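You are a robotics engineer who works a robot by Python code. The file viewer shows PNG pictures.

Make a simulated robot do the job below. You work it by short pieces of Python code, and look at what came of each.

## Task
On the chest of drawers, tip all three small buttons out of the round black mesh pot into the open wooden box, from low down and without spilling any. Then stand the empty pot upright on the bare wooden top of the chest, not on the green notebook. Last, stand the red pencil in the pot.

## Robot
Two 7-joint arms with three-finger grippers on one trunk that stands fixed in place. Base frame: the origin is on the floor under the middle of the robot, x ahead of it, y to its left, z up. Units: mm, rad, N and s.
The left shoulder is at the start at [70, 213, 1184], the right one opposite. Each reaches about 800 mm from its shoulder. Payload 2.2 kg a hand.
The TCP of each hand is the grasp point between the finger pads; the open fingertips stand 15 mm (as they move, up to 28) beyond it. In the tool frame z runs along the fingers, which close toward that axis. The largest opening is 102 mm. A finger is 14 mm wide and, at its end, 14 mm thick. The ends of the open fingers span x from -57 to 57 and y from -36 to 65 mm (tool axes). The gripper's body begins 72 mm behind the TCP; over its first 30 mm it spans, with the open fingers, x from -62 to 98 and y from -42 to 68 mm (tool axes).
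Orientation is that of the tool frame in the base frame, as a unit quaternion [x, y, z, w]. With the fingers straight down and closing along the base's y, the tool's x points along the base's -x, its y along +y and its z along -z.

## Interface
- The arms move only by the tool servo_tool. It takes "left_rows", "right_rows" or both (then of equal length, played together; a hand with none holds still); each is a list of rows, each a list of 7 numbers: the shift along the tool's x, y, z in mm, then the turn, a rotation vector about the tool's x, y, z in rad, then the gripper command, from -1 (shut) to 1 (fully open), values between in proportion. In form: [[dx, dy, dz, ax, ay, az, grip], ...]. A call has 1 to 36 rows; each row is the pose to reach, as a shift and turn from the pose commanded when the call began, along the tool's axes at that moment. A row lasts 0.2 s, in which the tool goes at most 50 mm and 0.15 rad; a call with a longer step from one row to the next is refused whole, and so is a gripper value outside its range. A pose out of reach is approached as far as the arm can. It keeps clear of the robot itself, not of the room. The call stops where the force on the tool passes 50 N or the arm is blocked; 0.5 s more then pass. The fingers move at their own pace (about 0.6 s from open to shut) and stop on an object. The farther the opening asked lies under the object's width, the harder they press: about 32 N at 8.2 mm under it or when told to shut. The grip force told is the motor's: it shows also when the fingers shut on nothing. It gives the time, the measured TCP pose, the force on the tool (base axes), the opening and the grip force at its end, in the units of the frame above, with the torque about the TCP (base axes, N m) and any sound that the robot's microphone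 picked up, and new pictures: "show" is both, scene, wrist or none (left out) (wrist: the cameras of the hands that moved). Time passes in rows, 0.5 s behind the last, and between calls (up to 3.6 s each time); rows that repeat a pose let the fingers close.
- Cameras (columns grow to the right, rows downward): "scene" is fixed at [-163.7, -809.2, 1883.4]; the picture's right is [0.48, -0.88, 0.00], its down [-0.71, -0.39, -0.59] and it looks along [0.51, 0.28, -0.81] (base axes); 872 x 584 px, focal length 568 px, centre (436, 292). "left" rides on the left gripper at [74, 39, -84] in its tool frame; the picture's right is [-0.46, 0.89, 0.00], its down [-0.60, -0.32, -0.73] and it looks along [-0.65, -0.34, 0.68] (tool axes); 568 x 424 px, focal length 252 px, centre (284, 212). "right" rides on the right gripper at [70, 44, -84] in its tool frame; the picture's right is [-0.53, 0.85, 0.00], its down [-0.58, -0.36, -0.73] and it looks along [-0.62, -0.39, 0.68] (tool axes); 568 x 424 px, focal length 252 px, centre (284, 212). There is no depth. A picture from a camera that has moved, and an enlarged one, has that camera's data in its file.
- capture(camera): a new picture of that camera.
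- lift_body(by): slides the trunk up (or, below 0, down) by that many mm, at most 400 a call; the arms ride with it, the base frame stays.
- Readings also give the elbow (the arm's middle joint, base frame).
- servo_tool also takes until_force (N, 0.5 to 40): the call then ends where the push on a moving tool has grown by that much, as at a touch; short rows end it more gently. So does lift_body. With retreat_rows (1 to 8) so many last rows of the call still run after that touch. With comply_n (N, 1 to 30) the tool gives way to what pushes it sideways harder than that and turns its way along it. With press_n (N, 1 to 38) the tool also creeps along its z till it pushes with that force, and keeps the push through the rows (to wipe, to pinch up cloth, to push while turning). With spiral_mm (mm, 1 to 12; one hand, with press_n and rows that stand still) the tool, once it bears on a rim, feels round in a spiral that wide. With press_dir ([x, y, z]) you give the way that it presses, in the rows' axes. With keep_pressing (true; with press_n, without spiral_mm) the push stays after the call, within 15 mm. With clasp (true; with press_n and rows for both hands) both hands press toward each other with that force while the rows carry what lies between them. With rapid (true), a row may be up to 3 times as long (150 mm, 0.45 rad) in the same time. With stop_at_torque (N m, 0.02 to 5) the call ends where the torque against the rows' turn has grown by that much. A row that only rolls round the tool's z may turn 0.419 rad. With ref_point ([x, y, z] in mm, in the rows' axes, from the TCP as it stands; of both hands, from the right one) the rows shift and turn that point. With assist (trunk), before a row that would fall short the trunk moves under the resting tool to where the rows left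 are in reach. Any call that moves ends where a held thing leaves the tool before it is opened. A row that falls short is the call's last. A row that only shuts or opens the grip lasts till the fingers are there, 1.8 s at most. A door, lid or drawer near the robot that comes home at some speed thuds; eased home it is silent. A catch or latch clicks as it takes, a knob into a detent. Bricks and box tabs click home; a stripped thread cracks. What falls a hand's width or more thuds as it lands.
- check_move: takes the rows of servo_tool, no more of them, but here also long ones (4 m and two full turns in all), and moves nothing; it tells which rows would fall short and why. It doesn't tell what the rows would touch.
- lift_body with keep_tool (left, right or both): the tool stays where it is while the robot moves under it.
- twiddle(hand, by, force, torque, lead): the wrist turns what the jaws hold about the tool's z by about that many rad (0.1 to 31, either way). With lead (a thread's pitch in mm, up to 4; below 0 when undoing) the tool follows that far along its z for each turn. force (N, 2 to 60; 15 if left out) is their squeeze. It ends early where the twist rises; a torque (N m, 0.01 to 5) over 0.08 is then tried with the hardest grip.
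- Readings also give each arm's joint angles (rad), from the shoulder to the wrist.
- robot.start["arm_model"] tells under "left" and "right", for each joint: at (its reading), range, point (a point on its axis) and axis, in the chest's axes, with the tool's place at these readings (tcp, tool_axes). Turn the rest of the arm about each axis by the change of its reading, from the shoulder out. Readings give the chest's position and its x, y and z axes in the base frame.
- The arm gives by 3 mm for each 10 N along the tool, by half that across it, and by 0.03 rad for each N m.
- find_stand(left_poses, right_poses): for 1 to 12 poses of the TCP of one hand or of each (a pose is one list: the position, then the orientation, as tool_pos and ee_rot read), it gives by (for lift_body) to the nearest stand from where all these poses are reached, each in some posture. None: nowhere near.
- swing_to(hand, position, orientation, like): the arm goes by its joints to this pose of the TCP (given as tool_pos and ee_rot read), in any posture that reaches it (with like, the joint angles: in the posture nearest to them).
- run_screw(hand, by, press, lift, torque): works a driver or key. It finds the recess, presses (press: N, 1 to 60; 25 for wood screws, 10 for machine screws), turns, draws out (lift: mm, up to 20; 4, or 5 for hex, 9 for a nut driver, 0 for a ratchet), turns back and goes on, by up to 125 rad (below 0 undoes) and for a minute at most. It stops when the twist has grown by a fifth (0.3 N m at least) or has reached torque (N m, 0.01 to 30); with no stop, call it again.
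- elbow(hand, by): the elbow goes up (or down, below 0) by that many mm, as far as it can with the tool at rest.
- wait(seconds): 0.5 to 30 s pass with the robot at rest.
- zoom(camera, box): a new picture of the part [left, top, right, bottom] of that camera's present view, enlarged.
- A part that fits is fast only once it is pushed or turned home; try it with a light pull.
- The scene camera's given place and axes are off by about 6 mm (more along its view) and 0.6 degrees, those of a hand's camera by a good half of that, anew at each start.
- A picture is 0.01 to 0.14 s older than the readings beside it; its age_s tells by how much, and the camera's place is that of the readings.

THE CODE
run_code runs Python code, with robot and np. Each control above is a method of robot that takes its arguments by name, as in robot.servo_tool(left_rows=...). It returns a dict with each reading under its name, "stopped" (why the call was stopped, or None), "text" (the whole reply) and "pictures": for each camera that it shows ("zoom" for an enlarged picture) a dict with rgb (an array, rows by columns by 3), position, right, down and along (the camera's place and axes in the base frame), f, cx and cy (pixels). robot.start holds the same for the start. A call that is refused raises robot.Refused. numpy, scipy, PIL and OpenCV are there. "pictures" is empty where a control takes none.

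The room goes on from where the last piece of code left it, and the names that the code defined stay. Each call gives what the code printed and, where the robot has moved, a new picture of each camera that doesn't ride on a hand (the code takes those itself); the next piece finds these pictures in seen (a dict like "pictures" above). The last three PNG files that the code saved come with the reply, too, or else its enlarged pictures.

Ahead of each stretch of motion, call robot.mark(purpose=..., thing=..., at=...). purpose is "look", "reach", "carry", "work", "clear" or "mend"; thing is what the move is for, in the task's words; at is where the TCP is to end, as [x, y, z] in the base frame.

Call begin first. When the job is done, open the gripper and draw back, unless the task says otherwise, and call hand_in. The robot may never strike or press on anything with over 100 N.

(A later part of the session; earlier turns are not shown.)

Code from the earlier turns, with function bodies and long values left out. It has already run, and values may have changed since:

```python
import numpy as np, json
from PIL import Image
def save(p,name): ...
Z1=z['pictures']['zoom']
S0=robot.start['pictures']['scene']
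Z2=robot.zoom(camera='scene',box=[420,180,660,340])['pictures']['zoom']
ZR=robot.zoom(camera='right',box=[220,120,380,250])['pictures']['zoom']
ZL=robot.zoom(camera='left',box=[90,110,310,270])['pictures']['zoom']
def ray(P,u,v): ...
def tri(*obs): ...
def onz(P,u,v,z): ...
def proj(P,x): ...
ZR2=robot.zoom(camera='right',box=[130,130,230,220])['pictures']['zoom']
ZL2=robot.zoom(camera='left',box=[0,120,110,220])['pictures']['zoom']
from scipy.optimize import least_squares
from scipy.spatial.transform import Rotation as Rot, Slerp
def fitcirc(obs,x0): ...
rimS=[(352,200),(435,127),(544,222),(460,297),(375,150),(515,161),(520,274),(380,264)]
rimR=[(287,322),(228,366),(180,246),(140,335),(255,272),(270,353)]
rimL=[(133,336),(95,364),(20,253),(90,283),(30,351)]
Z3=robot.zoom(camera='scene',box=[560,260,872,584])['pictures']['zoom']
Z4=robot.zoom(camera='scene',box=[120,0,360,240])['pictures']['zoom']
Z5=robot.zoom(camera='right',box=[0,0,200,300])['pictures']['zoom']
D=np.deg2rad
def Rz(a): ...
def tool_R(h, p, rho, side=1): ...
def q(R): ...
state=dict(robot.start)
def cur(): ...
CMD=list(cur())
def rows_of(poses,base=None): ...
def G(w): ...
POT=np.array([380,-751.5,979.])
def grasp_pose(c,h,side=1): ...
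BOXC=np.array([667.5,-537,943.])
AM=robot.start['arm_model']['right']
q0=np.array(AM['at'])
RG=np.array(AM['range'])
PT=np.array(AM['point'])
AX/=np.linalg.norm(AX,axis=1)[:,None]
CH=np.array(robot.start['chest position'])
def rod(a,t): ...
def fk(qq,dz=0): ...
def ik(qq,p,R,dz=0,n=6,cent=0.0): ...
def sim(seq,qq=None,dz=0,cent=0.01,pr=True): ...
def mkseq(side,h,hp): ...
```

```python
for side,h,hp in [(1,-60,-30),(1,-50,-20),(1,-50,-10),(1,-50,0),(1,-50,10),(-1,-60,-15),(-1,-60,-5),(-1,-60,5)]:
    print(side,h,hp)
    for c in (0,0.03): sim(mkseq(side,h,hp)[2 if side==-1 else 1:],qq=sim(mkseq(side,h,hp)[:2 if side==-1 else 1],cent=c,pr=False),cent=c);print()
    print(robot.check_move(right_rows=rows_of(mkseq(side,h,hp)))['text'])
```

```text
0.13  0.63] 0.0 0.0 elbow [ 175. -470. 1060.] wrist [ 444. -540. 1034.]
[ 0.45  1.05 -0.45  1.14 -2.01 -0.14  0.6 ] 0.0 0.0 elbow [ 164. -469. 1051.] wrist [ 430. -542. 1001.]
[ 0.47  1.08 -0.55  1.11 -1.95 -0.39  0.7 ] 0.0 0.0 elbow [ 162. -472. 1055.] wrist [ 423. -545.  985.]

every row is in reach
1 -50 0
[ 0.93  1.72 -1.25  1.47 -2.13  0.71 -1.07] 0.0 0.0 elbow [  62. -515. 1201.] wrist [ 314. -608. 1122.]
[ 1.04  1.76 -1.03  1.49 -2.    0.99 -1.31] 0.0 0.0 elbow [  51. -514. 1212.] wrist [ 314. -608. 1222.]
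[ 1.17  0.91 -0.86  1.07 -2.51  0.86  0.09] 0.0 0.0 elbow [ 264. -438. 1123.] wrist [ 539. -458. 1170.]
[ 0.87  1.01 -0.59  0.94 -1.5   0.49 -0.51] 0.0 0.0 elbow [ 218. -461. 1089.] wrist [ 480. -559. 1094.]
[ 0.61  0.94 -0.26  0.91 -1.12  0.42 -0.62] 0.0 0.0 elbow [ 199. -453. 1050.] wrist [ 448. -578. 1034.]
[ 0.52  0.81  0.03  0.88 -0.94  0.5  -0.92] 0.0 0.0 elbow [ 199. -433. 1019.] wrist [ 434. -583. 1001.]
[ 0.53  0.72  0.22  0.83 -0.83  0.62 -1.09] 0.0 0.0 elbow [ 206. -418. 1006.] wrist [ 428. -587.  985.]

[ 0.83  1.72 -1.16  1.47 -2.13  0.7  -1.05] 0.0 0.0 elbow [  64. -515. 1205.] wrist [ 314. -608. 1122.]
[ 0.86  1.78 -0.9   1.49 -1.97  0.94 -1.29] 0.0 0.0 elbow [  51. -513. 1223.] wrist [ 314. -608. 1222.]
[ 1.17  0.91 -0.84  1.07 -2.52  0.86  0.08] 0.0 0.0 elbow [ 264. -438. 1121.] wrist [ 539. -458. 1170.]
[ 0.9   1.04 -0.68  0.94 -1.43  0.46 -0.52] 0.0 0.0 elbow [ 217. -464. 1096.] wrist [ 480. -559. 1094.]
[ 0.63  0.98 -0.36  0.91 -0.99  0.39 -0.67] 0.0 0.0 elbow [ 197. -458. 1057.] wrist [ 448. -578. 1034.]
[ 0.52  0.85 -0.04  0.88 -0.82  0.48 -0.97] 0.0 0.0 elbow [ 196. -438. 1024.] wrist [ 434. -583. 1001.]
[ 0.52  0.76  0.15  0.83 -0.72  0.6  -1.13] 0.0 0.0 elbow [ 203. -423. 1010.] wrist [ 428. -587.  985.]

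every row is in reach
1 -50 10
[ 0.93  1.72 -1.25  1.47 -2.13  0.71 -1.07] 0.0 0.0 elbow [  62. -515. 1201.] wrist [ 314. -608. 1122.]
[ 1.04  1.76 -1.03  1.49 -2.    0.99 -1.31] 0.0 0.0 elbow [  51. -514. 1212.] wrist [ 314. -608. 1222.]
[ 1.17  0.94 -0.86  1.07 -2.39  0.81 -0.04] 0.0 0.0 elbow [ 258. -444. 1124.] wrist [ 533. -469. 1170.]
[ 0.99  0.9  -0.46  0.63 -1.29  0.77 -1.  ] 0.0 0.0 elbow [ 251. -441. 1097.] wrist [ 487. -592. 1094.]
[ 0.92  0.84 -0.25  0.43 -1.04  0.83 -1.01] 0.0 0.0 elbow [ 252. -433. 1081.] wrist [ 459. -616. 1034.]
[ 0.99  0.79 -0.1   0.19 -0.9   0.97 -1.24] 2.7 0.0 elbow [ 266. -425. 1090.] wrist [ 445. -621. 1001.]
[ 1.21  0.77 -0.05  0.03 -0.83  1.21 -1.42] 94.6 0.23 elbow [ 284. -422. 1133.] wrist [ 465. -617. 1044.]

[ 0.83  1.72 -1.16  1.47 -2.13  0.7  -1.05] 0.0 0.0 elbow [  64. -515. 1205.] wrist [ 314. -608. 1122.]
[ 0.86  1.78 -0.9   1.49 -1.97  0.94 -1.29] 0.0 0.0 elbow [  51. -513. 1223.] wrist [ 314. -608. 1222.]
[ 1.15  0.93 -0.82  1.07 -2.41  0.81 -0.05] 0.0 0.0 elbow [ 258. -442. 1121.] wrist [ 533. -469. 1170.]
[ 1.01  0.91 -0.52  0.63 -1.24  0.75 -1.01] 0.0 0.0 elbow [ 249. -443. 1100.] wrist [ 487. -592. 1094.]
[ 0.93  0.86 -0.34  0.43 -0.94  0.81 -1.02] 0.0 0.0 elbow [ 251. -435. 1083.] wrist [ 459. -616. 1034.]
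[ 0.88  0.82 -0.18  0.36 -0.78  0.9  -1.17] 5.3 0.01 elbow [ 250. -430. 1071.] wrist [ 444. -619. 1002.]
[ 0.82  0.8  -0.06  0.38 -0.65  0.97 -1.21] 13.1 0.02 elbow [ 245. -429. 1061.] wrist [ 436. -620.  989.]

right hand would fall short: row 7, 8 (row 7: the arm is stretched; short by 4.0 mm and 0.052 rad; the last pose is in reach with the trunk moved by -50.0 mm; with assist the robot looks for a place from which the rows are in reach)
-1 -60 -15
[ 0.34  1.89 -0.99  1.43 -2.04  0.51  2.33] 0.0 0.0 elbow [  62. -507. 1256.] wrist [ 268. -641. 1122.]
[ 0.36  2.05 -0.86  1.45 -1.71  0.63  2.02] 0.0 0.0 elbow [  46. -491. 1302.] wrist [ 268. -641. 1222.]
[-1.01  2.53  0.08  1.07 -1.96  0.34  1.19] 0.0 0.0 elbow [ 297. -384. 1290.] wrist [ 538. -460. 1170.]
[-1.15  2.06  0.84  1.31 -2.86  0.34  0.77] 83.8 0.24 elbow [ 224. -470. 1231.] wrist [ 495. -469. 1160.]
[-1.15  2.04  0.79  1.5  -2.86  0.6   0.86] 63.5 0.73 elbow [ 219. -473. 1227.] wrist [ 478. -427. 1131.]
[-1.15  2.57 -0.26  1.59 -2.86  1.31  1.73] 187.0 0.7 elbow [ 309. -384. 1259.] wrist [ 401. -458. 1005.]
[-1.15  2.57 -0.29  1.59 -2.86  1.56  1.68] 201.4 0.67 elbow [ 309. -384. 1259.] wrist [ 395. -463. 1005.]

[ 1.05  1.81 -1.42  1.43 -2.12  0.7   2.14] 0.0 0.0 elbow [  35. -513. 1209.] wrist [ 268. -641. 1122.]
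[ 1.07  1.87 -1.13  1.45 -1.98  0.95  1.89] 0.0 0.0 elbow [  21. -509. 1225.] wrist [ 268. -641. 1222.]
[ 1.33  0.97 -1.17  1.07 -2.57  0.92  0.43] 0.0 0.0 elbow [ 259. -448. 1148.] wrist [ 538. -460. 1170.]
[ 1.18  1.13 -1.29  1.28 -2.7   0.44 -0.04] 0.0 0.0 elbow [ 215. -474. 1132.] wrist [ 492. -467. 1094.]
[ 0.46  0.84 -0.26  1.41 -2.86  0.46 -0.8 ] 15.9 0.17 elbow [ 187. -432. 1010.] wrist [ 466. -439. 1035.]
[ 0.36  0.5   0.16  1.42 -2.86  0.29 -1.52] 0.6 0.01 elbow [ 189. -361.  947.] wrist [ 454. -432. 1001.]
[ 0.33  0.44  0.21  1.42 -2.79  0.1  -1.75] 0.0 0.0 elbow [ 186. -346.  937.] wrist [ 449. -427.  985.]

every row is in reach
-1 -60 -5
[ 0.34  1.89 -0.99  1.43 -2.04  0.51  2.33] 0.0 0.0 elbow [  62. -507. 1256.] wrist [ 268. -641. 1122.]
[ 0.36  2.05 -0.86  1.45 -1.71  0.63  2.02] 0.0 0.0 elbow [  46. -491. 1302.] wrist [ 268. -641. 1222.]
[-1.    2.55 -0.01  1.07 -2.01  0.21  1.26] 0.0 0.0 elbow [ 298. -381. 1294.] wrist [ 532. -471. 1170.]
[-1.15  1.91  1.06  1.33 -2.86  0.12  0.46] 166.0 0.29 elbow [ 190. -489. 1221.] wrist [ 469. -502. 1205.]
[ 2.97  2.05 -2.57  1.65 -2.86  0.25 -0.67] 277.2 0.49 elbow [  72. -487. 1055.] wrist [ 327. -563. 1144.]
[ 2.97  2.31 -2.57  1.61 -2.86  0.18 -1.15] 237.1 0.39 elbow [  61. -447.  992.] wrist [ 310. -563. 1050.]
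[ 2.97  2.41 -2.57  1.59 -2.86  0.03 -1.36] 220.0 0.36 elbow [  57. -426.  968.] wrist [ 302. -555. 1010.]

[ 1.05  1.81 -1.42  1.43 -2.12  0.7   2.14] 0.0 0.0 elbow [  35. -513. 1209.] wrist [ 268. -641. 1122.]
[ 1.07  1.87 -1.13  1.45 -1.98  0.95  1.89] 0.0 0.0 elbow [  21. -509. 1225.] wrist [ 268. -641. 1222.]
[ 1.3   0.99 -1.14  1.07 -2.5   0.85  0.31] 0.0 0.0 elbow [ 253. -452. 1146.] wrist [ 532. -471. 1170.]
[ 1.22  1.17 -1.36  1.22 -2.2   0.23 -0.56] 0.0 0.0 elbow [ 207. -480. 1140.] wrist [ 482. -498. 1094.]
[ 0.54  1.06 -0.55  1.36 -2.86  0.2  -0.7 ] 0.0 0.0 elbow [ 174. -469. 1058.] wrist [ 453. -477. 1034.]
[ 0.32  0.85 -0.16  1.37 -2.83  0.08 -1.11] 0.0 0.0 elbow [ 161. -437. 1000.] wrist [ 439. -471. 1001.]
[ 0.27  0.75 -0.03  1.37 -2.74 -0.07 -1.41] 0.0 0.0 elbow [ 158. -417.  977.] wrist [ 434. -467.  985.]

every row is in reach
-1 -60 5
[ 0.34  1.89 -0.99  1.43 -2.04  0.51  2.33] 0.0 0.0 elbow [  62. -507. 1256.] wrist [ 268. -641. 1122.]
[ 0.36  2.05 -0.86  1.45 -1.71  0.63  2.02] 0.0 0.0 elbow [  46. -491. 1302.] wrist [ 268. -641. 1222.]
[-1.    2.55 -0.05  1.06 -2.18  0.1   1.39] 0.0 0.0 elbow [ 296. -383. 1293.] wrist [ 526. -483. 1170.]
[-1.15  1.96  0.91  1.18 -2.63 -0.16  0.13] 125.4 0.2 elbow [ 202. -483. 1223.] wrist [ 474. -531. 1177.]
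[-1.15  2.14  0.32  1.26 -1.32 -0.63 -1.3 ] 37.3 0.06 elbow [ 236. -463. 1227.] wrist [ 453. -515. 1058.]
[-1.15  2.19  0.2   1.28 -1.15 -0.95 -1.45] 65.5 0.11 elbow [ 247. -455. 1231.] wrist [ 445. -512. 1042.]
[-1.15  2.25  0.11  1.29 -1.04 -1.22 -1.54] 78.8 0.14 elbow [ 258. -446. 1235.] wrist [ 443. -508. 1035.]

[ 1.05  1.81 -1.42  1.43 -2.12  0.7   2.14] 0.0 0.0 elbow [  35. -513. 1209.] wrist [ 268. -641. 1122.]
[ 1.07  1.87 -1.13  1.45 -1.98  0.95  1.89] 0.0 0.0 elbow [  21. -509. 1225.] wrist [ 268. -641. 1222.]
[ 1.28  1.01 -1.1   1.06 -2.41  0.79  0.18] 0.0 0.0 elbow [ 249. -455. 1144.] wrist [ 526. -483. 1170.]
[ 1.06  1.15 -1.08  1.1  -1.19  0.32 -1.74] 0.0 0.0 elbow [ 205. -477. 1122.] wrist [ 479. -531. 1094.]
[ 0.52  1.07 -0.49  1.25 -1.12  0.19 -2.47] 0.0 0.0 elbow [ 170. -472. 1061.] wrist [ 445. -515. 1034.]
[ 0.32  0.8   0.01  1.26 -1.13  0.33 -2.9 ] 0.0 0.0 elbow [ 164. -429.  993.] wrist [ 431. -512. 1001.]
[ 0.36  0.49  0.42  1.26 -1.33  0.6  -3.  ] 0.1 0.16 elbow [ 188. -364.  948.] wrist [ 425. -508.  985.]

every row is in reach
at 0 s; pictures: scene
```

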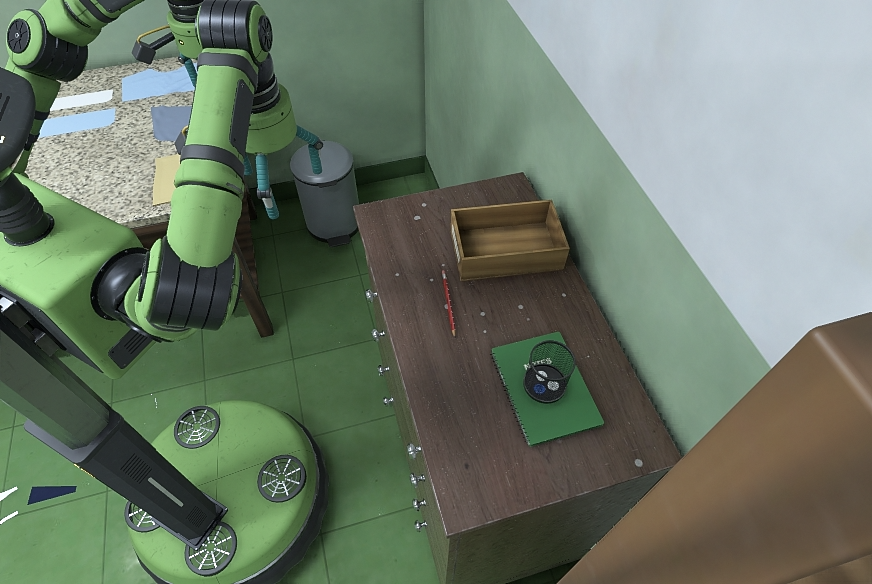

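```python
from scipy.interpolate import PchipInterpolator, CubicSpline
def path(fn,vmax=36,wmax=0.11,nmin=3,ramp=0.25):
    # fn(s)->(p,R,g), s in 0..1; rows at even pace with soft start and end
    ss=np.linspace(0,1,201);P=[fn(s) for s in ss]
    c=np.r_[0,np.cumsum([max(np.linalg.norm(b[0]-a[0])/vmax,Rot.from_matrix(a[1].T@b[1]).magnitude()/wmax,1e-6) for a,b in zip(P,P[1:])])]
    n=max(nmin,int(np.ceil(c[-1]/(1-ramp))))
    t=np.linspace(0,1,1001);v=np.clip(np.minimum(t,1-t)/ramp,0,1);x=np.cumsum(v);x/=x[-1]
    return [fn(float(np.interp(np.interp(k/n,t,x)*c[-1],c,ss))) for k in range(1,n+1)]
def bez(pts,s):
    pts=[np.array(p,float) for p in pts]
    while len(pts)>1: pts=[a+(b-a)*s for a,b in zip(pts,pts[1:])]
    return pts[0]
def slerp(Ra,Rb,s): return Ra@Rot.from_rotvec(Rot.from_matrix(Ra.T@Rb).as_rotvec()*s).as_matrix()
def go(poses,show='none',check=True,**kw):
    rows=rows_of(poses)
    if check:
        c=robot.check_move(right_rows=rows)['text']
        if 'every row' not in c: raise RuntimeError(c)
    if show!='none': kw['show']=show
    r=robot.servo_tool(right_rows=rows,**kw)
    state.update({k:v for k,v in r.items() if k not in('pictures','text')})
    if r['stopped']: CMD[:]=cur()
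    else: CMD[:]=[np.array(poses[-1][0],float),poses[-1][1]]
    p,R=cur()
    print('rows',len(rows),'stopped',r['stopped'],'err',(p-poses[-1][0]).round(1),round(Rot.from_matrix(R.T@poses[-1][1]).magnitude(),3))
    print({k:v for k,v in r.items() if k not in('pictures','text') and not k.startswith('left') and k!='chest axes'})
    return r
HG=-52
pg,Rg=grasp_pose(POT,HG)
pre=pg-Rg[:,2]*75+[0,0,30]
pa,Ra=CMD
poses=path(lambda s:(bez([pa,(pa+pre)/2+[0,0,25],pre],s),slerp(Ra,Rg,s),1+(G(50)-1)*min(1,s*1.3)),vmax=40)
robot.mark(purpose='reach',thing='round black mesh pot',at=pg.round().tolist())
r=go(poses,show='wrist')
R1=robot.capture(camera='right')['pictures']['right'];save(R1,'r1.png')
Z6=robot.zoom(camera='scene',box=[400,220,640,420])['pictures']['zoom']; save(Z6,'z6.png')
```

```text
rows 25 stopped None err [ 1.4 -0.2  0.8] 0.007
{'stopped': None, 'clock': 5.5, 'right_tool_pos': [381.2, -683.3, 1054.8], 'right_ee_rot': [0.765, 0.517, 0.03, 0.382], 'right_wrist_force': [-0.7, 0.5, 0.4], 'right_ft_torque': [0.01, 0.03, 0.03], 'right_width': 46.8, 'right_grasp_force': 0.0, 'right_joint angles': [0.86, 1.93, -1.031, 1.765, -2.053, 0.904, -1.009], 'right_elbow': [15.9, -504.1, 1249.2], "right joints allow a turn about the tool's z of": [4.189, -3.491], 'trunk travel left (down, up)': [-721.0, 219.0], 'chest position': [0.6, 0.3, 1183.5]}
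at 5 s; pictures: scene, r1.png, z6.png
```

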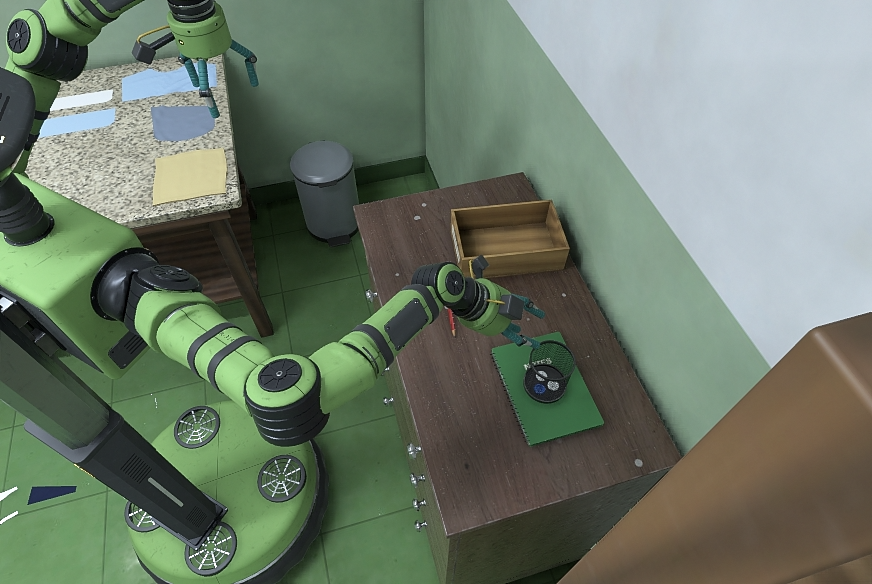

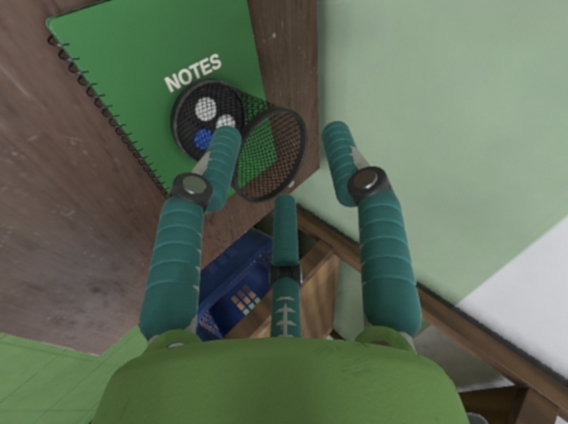

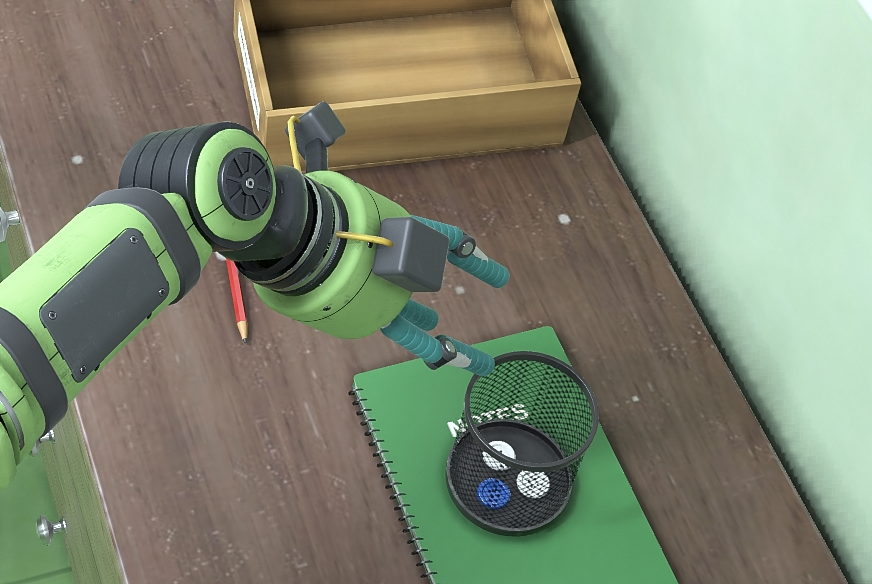

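```python
L1=robot.capture(camera='left')['pictures']['left'];save(L1,'l1.png')
Z7=robot.zoom(camera='scene',box=[440,240,600,410])['pictures']['zoom']; save(Z7,'z7.png')
ZR3=robot.zoom(camera='right',box=[150,60,410,300])['pictures']['zoom']; save(ZR3,'zr3.png')
p,R=cur();print(proj(L1,p),proj(Z7,p),proj(ZR3,p))
```

```text
[ -5.7645912  204.83875295] [449.96081078 278.06067092] [290.81206167 245.96051081]
at 5 s; pictures: l1.png, z7.png, zr3.png
```

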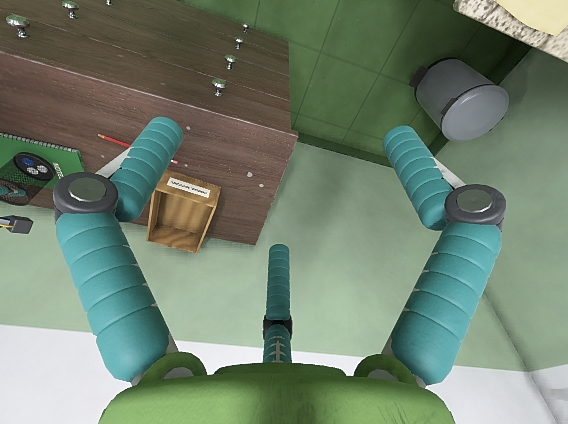

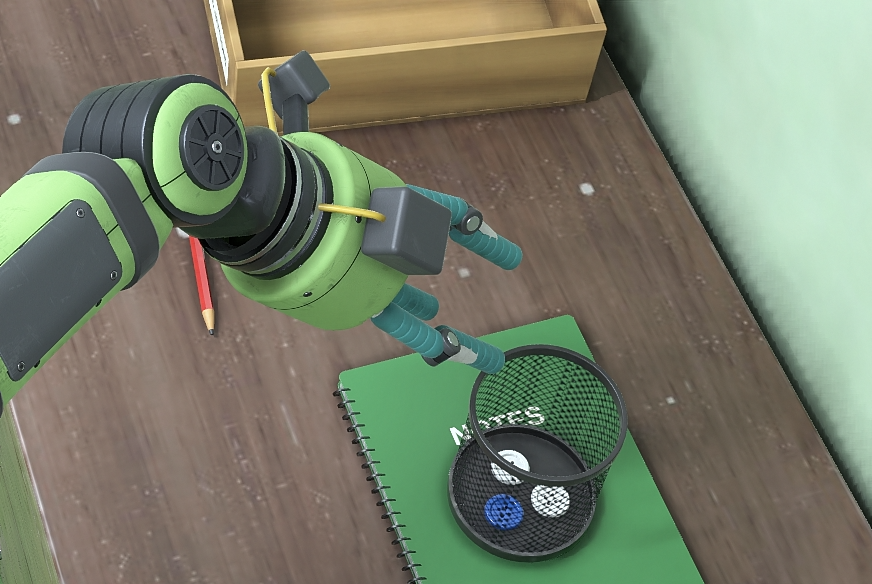

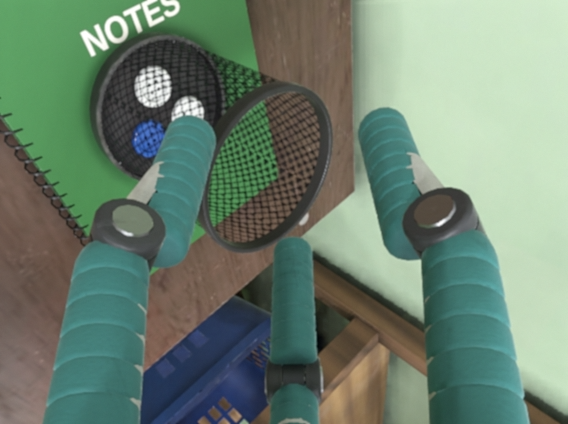

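```python
p,R=cur()
o,d=ray(Z7,407,230);ot,dt=R.T@(o-p),R.T@d
for t in range(840,940,10):
    x=ot+dt*t;print(t,x.round(),np.hypot(*x[:2]).round(),np.rad2deg(np.arctan2(x[1],x[0])).round(),proj(R1,p+R@x).round())
print('tipC',R.T@(tri((Z7,497,361),(ZR3,293,246))[0]-p),tri((Z7,497,361),(ZR3,293,246))[1])
print('tipA',R.T@(tri((Z7,515,259),(ZR3,381,122))[0]-p),tri((Z7,515,259),(ZR3,381,122))[1])
print('knC',R.T@(tri((Z7,441,345),(ZR3,294,378))[0]-p))
print('knA',R.T@(tri((Z7,466,224),(ZR3,440,222))[0]-p))
rim3=[(268,89),(300,90),(322,112),(328,145),(317,187),(290,223),(255,244),(225,243),(207,222),(232,119)]
print(fitcirc([(Z1,rimS),(ZR3,rim3)],[380,-750,970,40]))
print(fitcirc([(ZR2,rimR),(ZR3,rim3)],[380,-750,970,40]))
print('w1',tri((ZR2,284,204),(ZR3,153,86)),tri((Z1,401,275),(ZR3,153,86)))
print('nb',tri((ZR2,453,111),(R1,50,19)),tri((Z1,194,160),(R1,50,19)))
import cv2
def overlay(P,pts,name,sc=1,col=(255,255,0)):
    im=cv2.resize(P['rgb'],None,fx=sc,fy=sc,interpolation=cv2.INTER_CUBIC)
    for u,v in proj(P,pts): cv2.circle(im,(int(round(u*sc)),int(round(v*sc))),1,col,-1)
    Image.fromarray(im).save(name)
def circ(c,r,R=np.eye(3),n=48): 
    a=np.linspace(0,2*np.pi,n,endpoint=False);return np.array(c)+(R@np.array([r*np.cos(a),r*np.sin(a),0*a])).T
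pts=np.vstack([circ(POT,42),circ(POT-[0,0,100],42)])
overlay(ZR3,pts,'o1.png',2)
hp=np.vstack([circ(p+R[:,2]*z,r,R) for z,r in [(-72,42),(-120,42)]]+[[p+R@[30.4*np.cos(D(a)),30.4*np.sin(D(a)),z] for a in (90,210,330) for z in (-30,-20,-10,0,10,20,28)]])
overlay(Z7,np.vstack([pts,hp]),'o2.png',1)
```

```text
840 [ -83.   25. -137.] 86.0 163.0 [530. 714.]
850 [ -76.   24. -130.] 80.0 162.0 [509. 672.]
860 [ -69.   23. -123.] 73.0 161.0 [489. 632.]
870 [ -63.   22. -115.] 66.0 160.0 [469. 592.]
880 [ -56.   21. -108.] 60.0 159.0 [451. 555.]
890 [ -49.   20. -101.] 53.0 158.0 [432. 518.]
900 [-43.  19. -93.] 47.0 156.0 [415. 483.]
910 [-36.  18. -86.] 40.0 153.0 [398. 449.]
920 [-29.  17. -79.] 34.0 150.0 [381. 416.]
930 [-23.  16. -71.] 28.0 145.0 [366. 384.]
tipC [-28.49299516 -20.29873997  33.77632873] [3.1, 3.1]
tipA [-0.11078534 27.43361605 34.60237617] [3.7, 3.7]
knC [-34.84201982 -23.53093788 -17.16533185]
knA [ -0.81709131  33.04898983 -12.97176291]
(array([ 381.7, -753.7,  979.8,   41.1]), array([ 3.8, -1.4, -3.1,  3.3,  1.4, -4.9, -0.4,  4.8,  0.8,  1.1,  2.2,
        3.5,  2.9, -0.9, -3.4, -3.7, -4. , -1.8]))
(array([ 383. , -759.2,  974.8,   42.5]), array([ 2.8, -2. ,  2.2, -3.1,  5.1, -0.7, -1.5, -1.3,  0.5,  2.7,  3.5,
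        0.8, -1.2, -1.7, -2.8, -3.4]))
w1 (array([ 395.7, -747.6,  880.8]), [0.9, 0.9]) (array([ 393.5, -741.4,  887.1]), [3.4, 3.4])
nb (array([ 409.9, -633. ,  860. ]), [0.9, 0.9]) (array([ 409. , -627.5,  873.6]), [2.9, 2.9])
at 5 s; pictures: o1.png, o2.png
```

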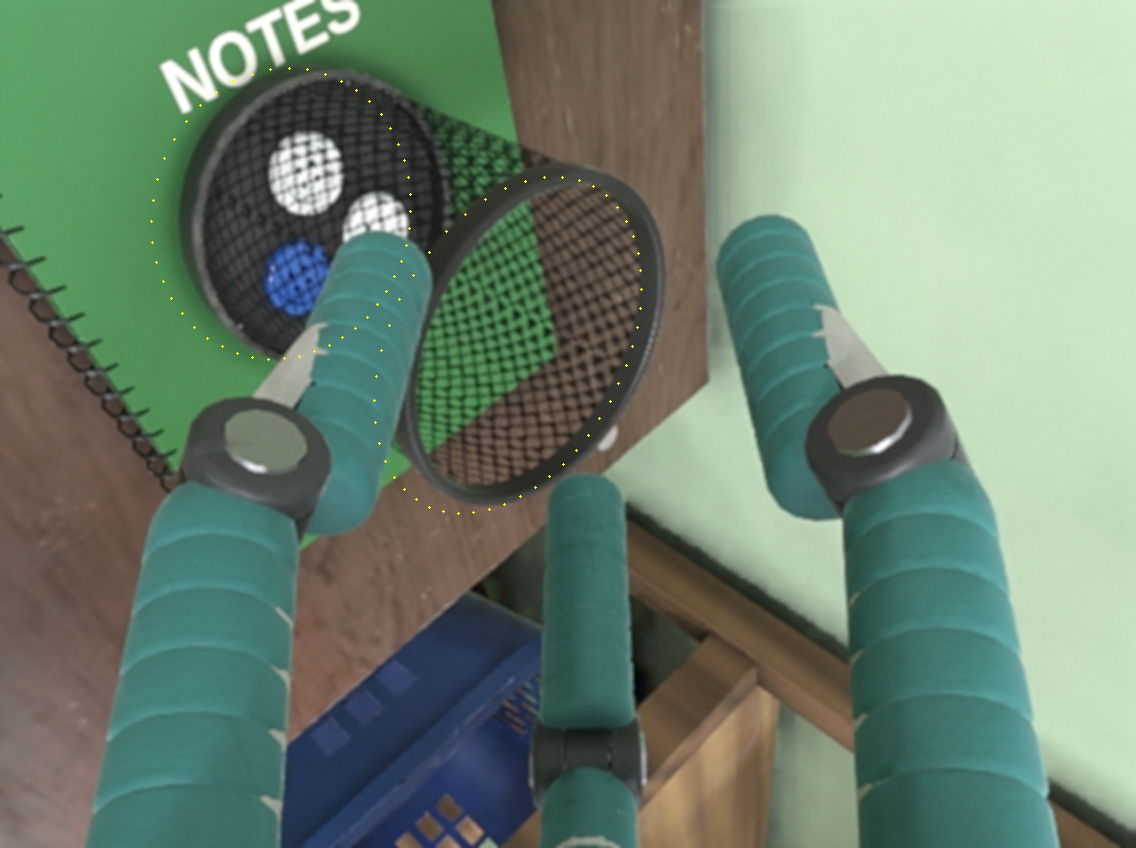

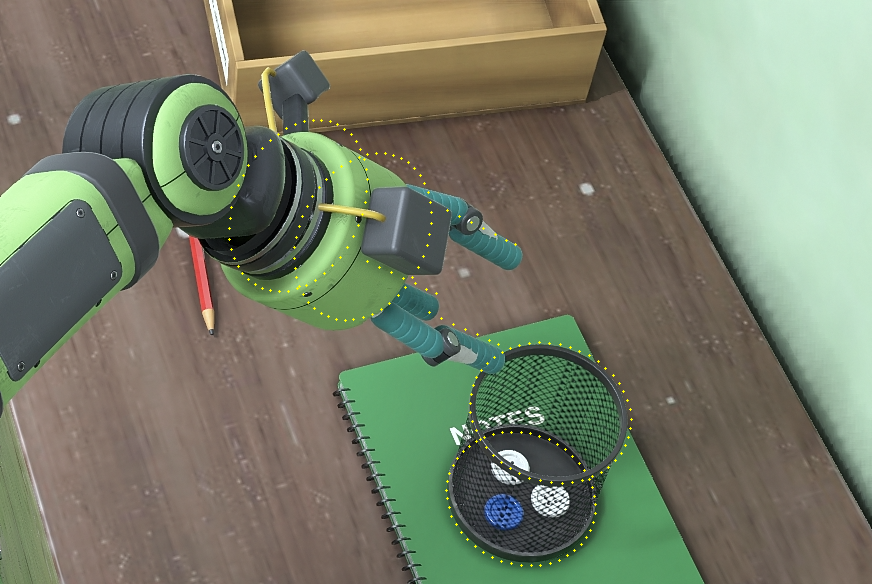

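```python
ZR4=robot.zoom(camera='right',box=[0,0,280,210])['pictures']['zoom']
ZR5=robot.zoom(camera='right',box=[200,85,370,212])['pictures']['zoom']
def save2(P,name,sc=2): Image.fromarray(cv2.resize(P['rgb'],None,fx=sc,fy=sc,interpolation=cv2.INTER_CUBIC)).save(name)
save2(ZR4,'a.png');save2(ZR5,'b.png')
Z8=robot.zoom(camera='scene',box=[440,255,585,352])['pictures']['zoom']; save(Z8,'c.png')
```

```text
at 5 s; pictures: a.png, b.png, c.png
```

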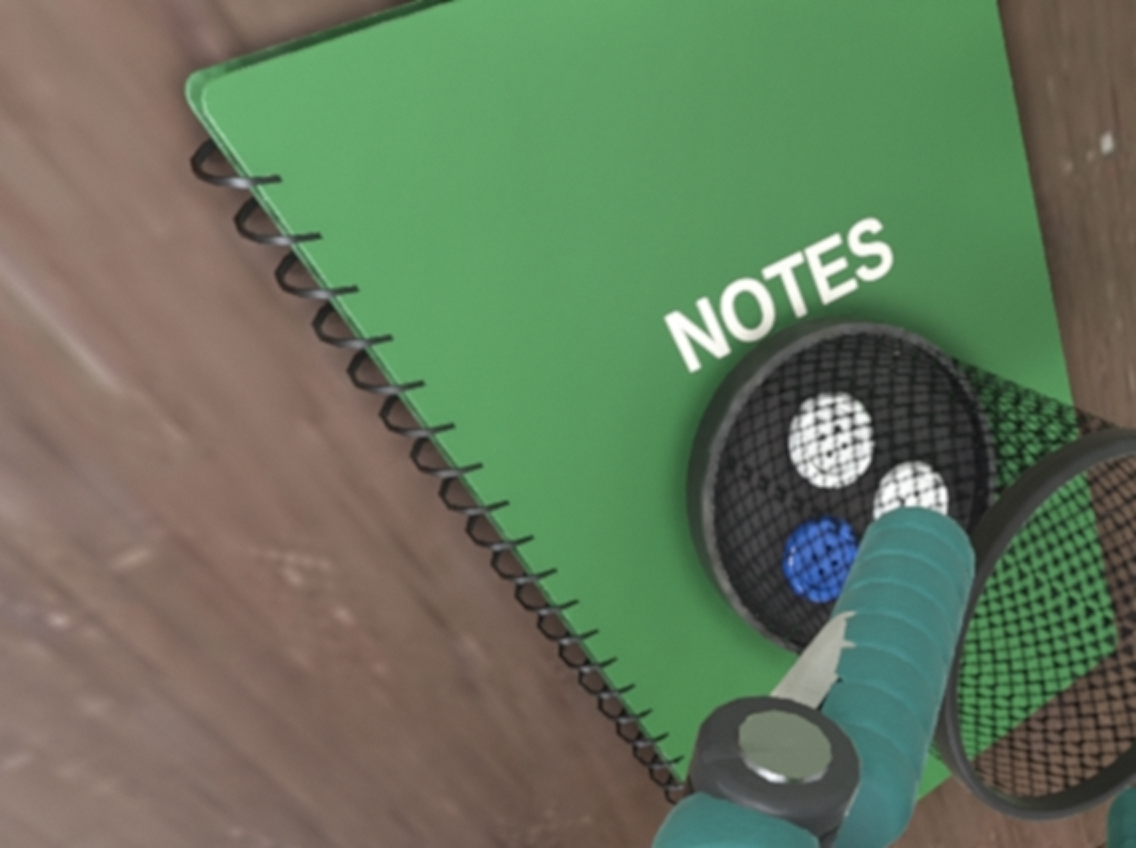

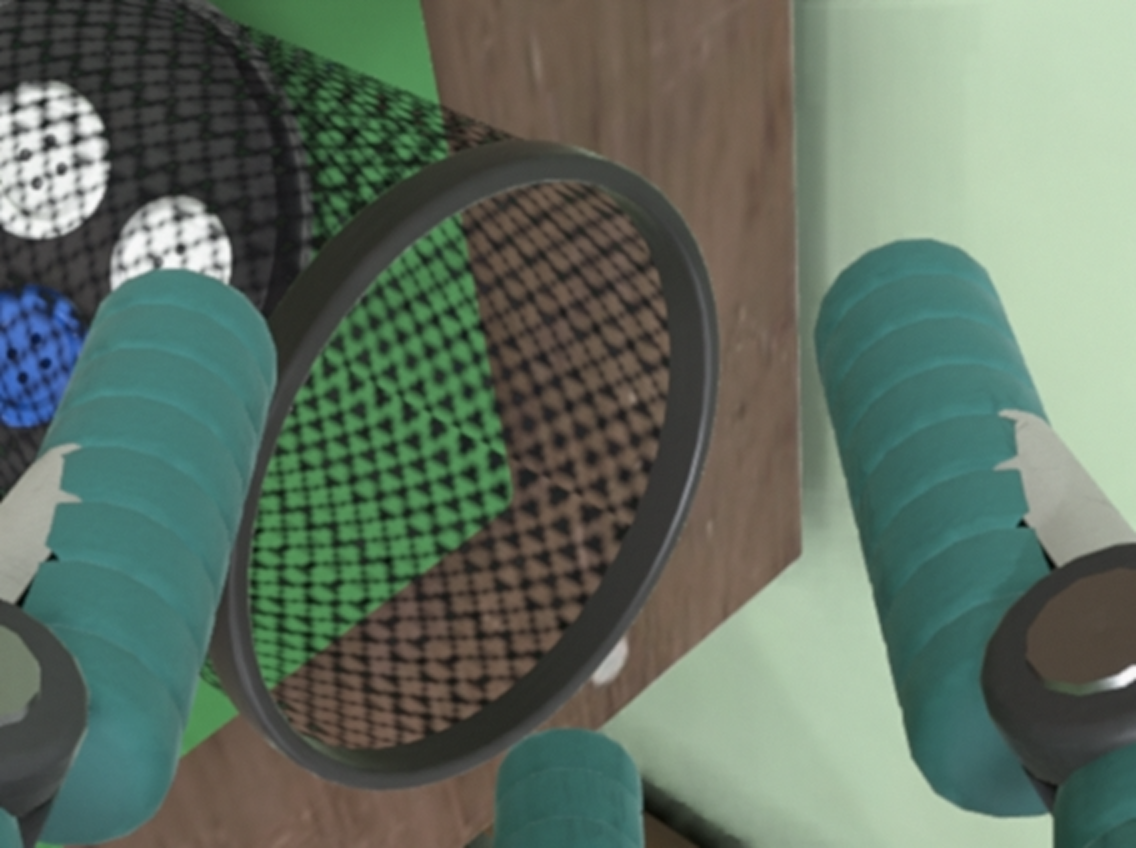

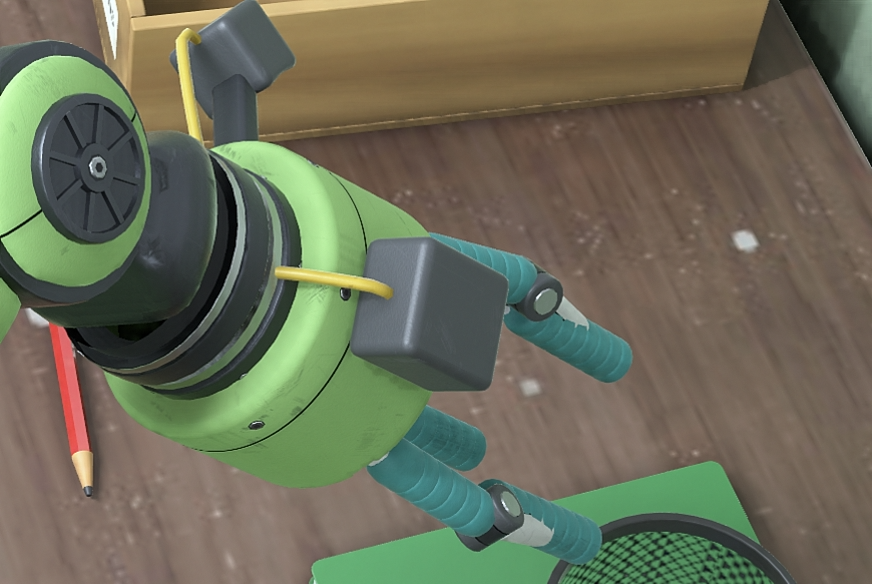

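```python
def corr(P,e):
    M=np.column_stack([P['right'],P['down'],P['along']]);M2=M@Rot.from_rotvec(e[3:]).as_matrix()
    Q=dict(P);Q['position']=np.array(P['position'])+M@e[:3];Q['right'],Q['down'],Q['along']=M2.T;return Q
OBS={
'tip':[('s',Z2,126,573),('r',ZR,85,56),('l',ZL2,410,62)],
'eraser':[('s',Z2,85,331),('r',ZR,300,127),('l',ZL,226,141)],
'bNR':[('s',Z2,153,285),('r',ZR,253,208)],
'bNL':[('s',Z2,114,109),('r',ZR,421,257),('l',ZL,327,254)],
'bFL':[('s',Z2,480,73),('r',ZR,301,413),('l',ZL,277,376)],
'bFR':[('s',Z2,543,248),('r',ZR,157,381),('l',ZL,144,344)],
'T1':[('s',Z2,84,311),('r',ZR,320,133),('l',ZL,248,148)],
'T2':[('s',Z2,366,462),('r',ZR,108,218)],
'T3':[('s',Z2,228,488),('r',ZR,126,143)],
'T4':[('s',Z2,523,419),('r',ZR,100,296)],
'T5':[('s',Z2,236,552),('r',ZR,73,123),('l',ZL2,436,155)],
'T6':[('s',Z2,14,92),('r',ZR,538,184),('l',ZL,442,201)],
'T7':[('s',Z1,596,194),('r',ZR4,553,72)],
'blue':[('s',Z1,393,329),('r',ZR2,234,175),('l',ZL2,119,177),('r',ZR4,411,279.5)],
'w1':[('s',Z1,401,275),('r',ZR2,284,204),('l',ZL2,179,207),('r',ZR4,415.5,220)],
'w2':[('s',Z1,450,315),('r',ZR2,240,216),('l',ZL2,138,217),('r',ZR4,455.5,252)],
'N':[('s',Z1,327,227),('r',ZR2,352,175),('l',ZL2,245,184),('r',ZR4,332,158.5)],
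'nbFR':[('s',Z1,661,472),('r',ZR5,255.5,250)],
'nbNL':[('s',Z1,195,160),('r',ZR4,103,43),('l',ZL2,324,132)],
}
names=list(OBS)
p1,Rr1=cur()
fing=[(90,'s',Z8,612,360),(90,'r',ZR5,452,161),(210,'s',Z8,580,542),(210,'r',ZR5,285,392),(330,'s',Z8,465,448),(330,'r',ZR5,92,176)]
def res(x):
    E={'s':x[:6],'r':x[6:12],'l':x[12:18]};zt=x[18];zf=x[19];rf=x[20];X=x[21:].reshape(-1,3);r=[]
    for n,xx in zip(names,X):
        for c,P,u,v in OBS[n]:
            r+=list((proj(corr(P,E[c]),xx)-[u,v])/P['f']/(0.001 if c=='s' else 0.002))
        if n[0]=='T': r.append((xx[2]-zt)/0.3)
    for a,c,P,u,v in fing:
        xx=p1+Rr1@[rf*np.cos(D(a)),rf*np.sin(D(a)),zf]
        r+=list((proj(corr(P,E[c]),xx)-[u,v])/P['f']/(0.001 if c=='s' else 0.006))
    r+=list(x[:6]/[5,5,9,.009,.009,.009])+list(x[6:12]/[3,3,4,.006,.006,.006])+list(x[12:18]/[3,3,4,.006,.006,.006])+[(zf-22)/2,(rf-30.4)/1]
    return np.array(r)
x0=np.r_[np.zeros(18),868,22,30.4,np.ravel([tri(*[o[1:] for o in OBS[n]])[0] for n in names])]
s=least_squares(res,x0,x_scale='jac');x=s.x
print(s.cost,len(s.fun),np.abs(s.fun).max());print(x[:18].reshape(3,6).round(4),x[18:21].round(1))
ES,ER,EL=x[:6],x[6:12],x[12:18];X=dict(zip(names,x[21:].reshape(-1,3)))
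for n in names: print(n,X[n].round(1))
rim5=[(u/2,v/2) for u,v in [(560,172),(660,205),(708,330),(690,480),(620,625),(510,735),(400,780),(300,755),(243,660),(242,540),(310,360),(430,225)]]
print(fitcirc([(corr(ZR5,ER),rim5)],[380,-750,970,40]))
rimS2=[(356,200),(435,130),(540,222),(460,291),(378,153),(512,164),(517,270),(384,261)]
print(fitcirc([(corr(Z1,ES),rimS2),(corr(ZR5,ER),rim5)],[380,-750,970,40]))
```

```text
17.361913499669 149 3.033949608606391
[[ 1.2344e+00 -4.0031e+00  3.8792e+00  4.0000e-03 -4.0000e-04 -1.8000e-03]
 [ 6.4190e-01  4.3047e+00 -3.9428e+00 -4.1000e-03 -3.0000e-04 -1.0000e-04]
 [ 1.2349e+00  1.4297e+00 -1.9887e+00 -1.0000e-03 -5.0000e-03 -1.8000e-03]] [880.9  22.9  31.4]
tip [ 398.4 -544.6  885.3]
eraser [ 538.8 -441.   884.7]
bNR [ 539.  -485.3  954.8]
bNL [ 655.3 -398.   953. ]
bFL [ 795.2 -585.3  952.9]
bFR [ 674.8 -673.5  955.2]
T1 [ 555.5 -431.2  880.9]
T2 [ 535.7 -631.6  880.9]
T3 [ 479.8 -568.6  880.9]
T4 [ 610.4 -701.1  880.9]
T5 [ 442.7 -592.2  880.9]
T6 [ 699.5 -299.3  880.9]
T7 [ 489.6 -801.1  881. ]
blue [ 365.4 -743.8  900.1]
w1 [ 392.9 -736.2  900.2]
w2 [ 385.4 -764.   900.4]
N [ 402.8 -695.9  893.2]
nbFR [ 362.2 -874.5  893.4]
nbNL [ 406.3 -625.8  890.4]
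(array([ 408.1, -583.7, 1122.6,    0. ]), array([ 0.,  0.,  0., -0., -0., -0.,  0.,  0.,  0.,  0., -0., -0.]))
(array([ 381.1, -748.2,  991. ,   39.1]), array([-0. ,  0.4,  0.2,  0. , -0.4, -1.1, -0.1, -0.1,  0.2,  1. ,  0.3,
       -0. , -0.1, -0.4,  0.1,  0.5,  0.5, -0. , -0.5, -0.4]))
at 5 s; pictures: none, as the robot has not moved
```

```python
C=np.linalg.inv(s.jac.T@s.jac);sd=np.sqrt(np.diag(C));print(sd[:21].round(3),sd[21:].reshape(-1,3)[names.index('w1')].round(1))
ZR6=robot.zoom(camera='right',box=[428,330,553,424])['pictures']['zoom'];save(ZR6,'a.png')
xx,e=tri((corr(Z8,ES),506,279),(corr(R1,ER),480,419));xt=Rr1.T@(xx-p1);print(xt,e,np.hypot(*xt[:2]),np.rad2deg(np.arctan2(xt[1],xt[0])))
for uv in [(506,279),(490,388),(428,240),(412,384),(372,241),(353,350)]:
    o,d=ray(corr(Z8,ES),*uv);ot,dt=Rz(-150)@Rr1.T@(o-p1),Rz(-150)@Rr1.T@d
    print(uv,[(ot+dt*(rr-ot[0])/dt[0]).round().tolist() for rr in (42,55,65,80)])
```

```text
[3.830e+00 3.687e+00 4.065e+00 4.000e-03 4.000e-03 3.000e-03 5.970e-01
 1.345e+00 1.450e+00 2.000e-03 2.000e-03 3.000e-03 2.321e+00 2.397e+00
 2.617e+00 4.000e-03 3.000e-03 3.000e-03 2.054e+00 1.540e+00 4.170e-01] [0.7 1.4 2.1]
[-45.61690579  43.09309623 -85.42659401] [0.5, 0.5] 62.75282492976196 136.6296318041339
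(506, 279) [[42.0, -23.0, -62.0], [55.0, -18.0, -78.0], [65.0, -13.0, -90.0], [80.0, -7.0, -108.0]]
(490, 388) [[42.0, 7.0, -60.0], [55.0, 12.0, -76.0], [65.0, 15.0, -88.0], [80.0, 21.0, -107.0]]
(428, 240) [[42.0, -23.0, -96.0], [55.0, -17.0, -111.0], [65.0, -13.0, -122.0], [80.0, -7.0, -140.0]]
(412, 384) [[42.0, 15.0, -92.0], [55.0, 20.0, -107.0], [65.0, 24.0, -118.0], [80.0, 29.0, -136.0]]
(372, 241) [[42.0, -15.0, -117.0], [55.0, -10.0, -132.0], [65.0, -6.0, -143.0], [80.0, 0.0, -160.0]]
(353, 350) [[42.0, 14.0, -117.0], [55.0, 19.0, -131.0], [65.0, 22.0, -142.0], [80.0, 28.0, -159.0]]
at 5 s; pictures: a.png
```

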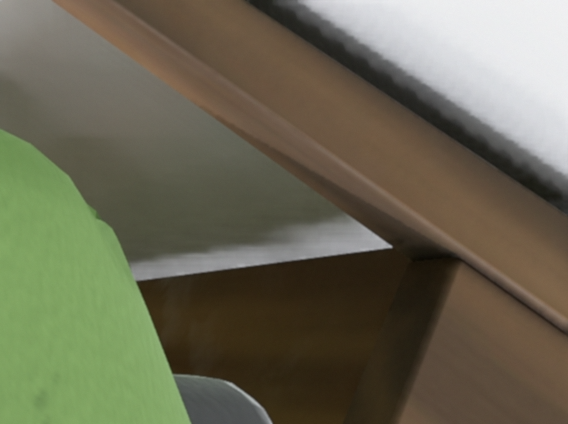

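```python
ZT=881.
POT=np.array([381.1,-748.2,991.])
pg=POT+Rz(HG)@np.array([-2.5,41,-7.5])
pa,Ra=CMD
poses=path(lambda s:(bez([pa,pg-Rg[:,2]*35+[0,0,8],pg],s),Rg,G(50)+(G(38)-G(50))*s),vmax=18)
robot.mark(purpose='reach',thing='round black mesh pot',at=pg.round().tolist())
r=go(poses)
R2=robot.zoom(camera='right',box=[110,40,410,264])['pictures']['zoom']
pts=np.vstack([circ(POT,39.1),circ(POT-[0,0,98],40)])
overlay(corr(R2,ER),pts,'o1.png',2)
Z9=robot.zoom(camera='scene',box=[465,290,630,410])['pictures']['zoom']; overlay(corr(Z9,ES),pts,'o2.png',1)
```

```text
rows 7 stopped None err [ 0.4 -1.8  0.6] 0.005
{'stopped': None, 'clock': 7.3, 'right_tool_pos': [412.3, -722.8, 984.1], 'right_ee_rot': [0.765, 0.517, 0.029, 0.382], 'right_wrist_force': [0.0, -0.2, -0.5], 'right_ft_torque': [0.02, 0.02, -0.04], 'right_width': 35.9, 'right_grasp_force': 0.2, 'right_joint angles': [0.796, 1.728, -1.094, 1.494, -2.133, 0.757, -1.026], 'right_elbow': [64.2, -512.8, 1209.9], "right joints allow a turn about the tool's z of": [4.014, -2.094], 'trunk travel left (down, up)': [-721.0, 219.0], 'chest position': [0.7, 0.3, 1183.5]}
at 7 s; pictures: scene, o1.png, o2.png
```

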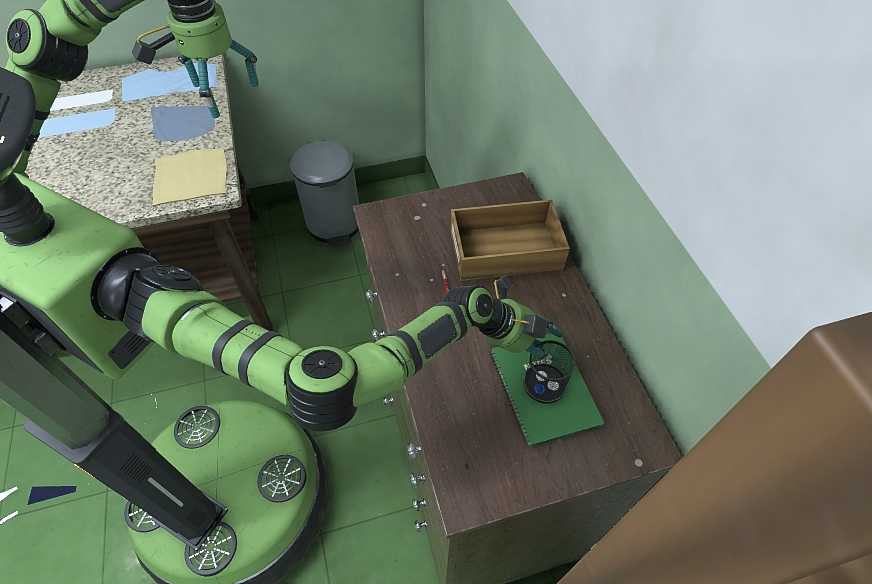

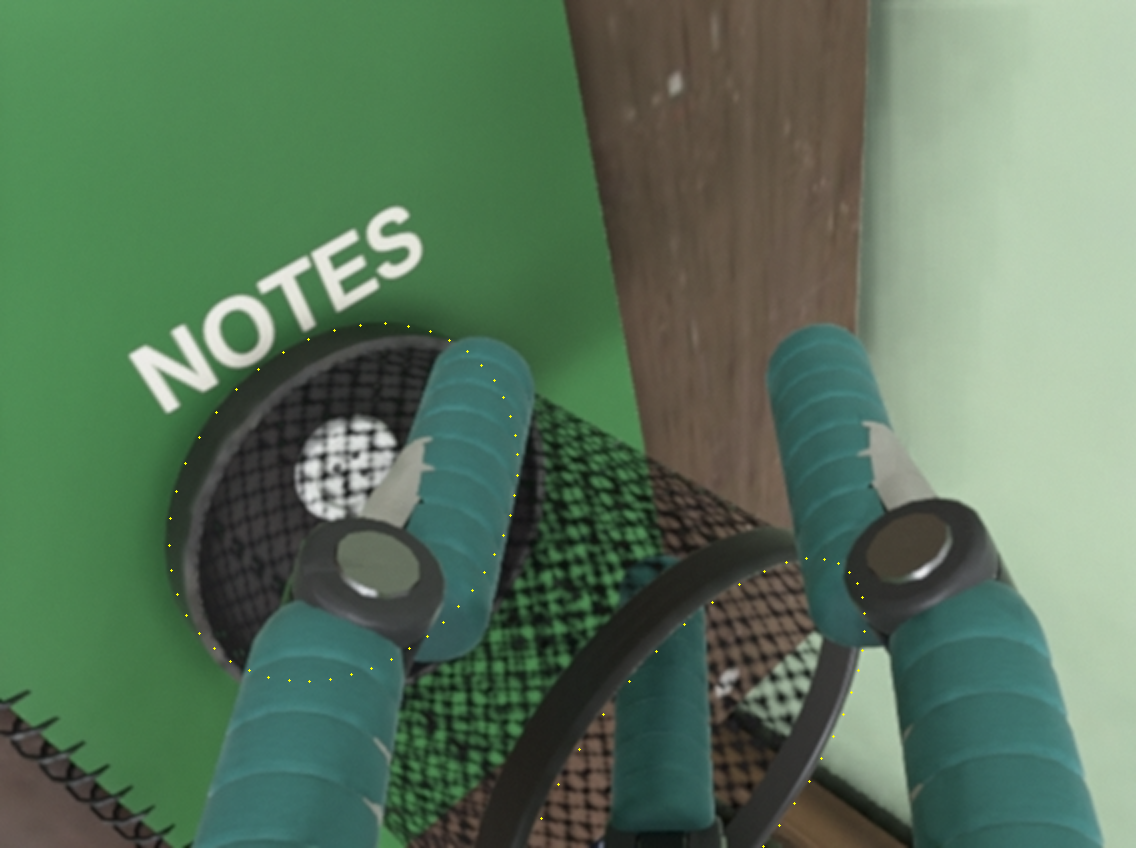

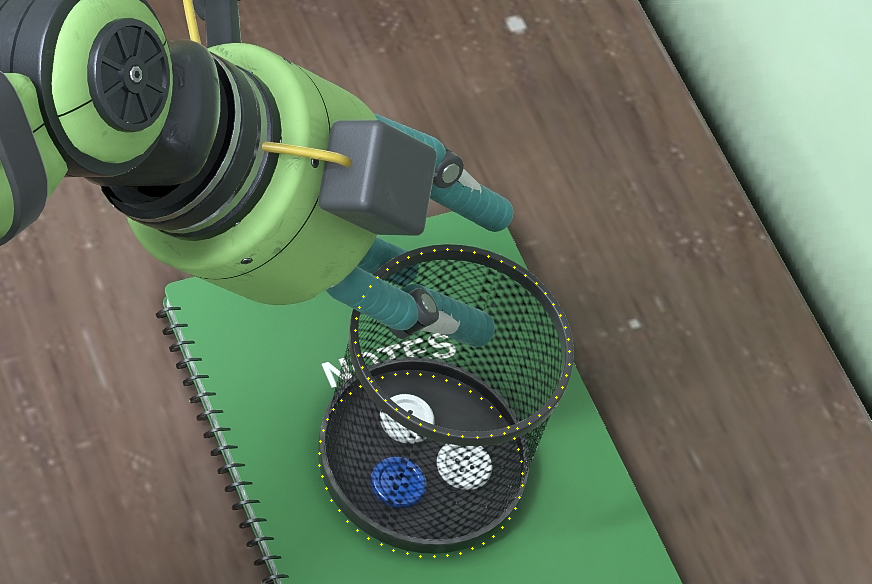

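```python
poses=[(pg,Rg,g) for g in (G(28),G(20),G(14),-1,-1)]
r=go(poses)
R2=robot.zoom(camera='right',box=[110,40,410,264])['pictures']['zoom']
overlay(corr(R2,ER),pts,'o1.png',2)
Z9=robot.zoom(camera='scene',box=[465,290,630,410])['pictures']['zoom']; overlay(corr(Z9,ES),pts,'o2.png',1)
```

```text
rows 5 stopped None err [ 0.4 -0.7  0. ] 0.007
{'stopped': None, 'clock': 9.0, 'right_tool_pos': [412.3, -721.7, 983.5], 'right_ee_rot': [0.766, 0.517, 0.03, 0.381], 'right_wrist_force': [0.0, -0.7, 0.1], 'right_mean force': [0.1, 0.15, -0.23], 'right_ft_torque': [0.06, -0.04, -0.01], 'right_width': 9.0, 'right_grasp_force': 32.0, 'right_joint angles': [0.796, 1.728, -1.096, 1.492, -2.131, 0.756, -1.026], 'right_elbow': [63.8, -518.1, 1209.8], "right joints allow a turn about the tool's z of": [4.014, -2.094], 'trunk travel left (down, up)': [-721.0, 219.0], 'chest position': [0.8, 0.2, 1183.5]}
at 9 s; pictures: scene, o1.png, o2.png
```

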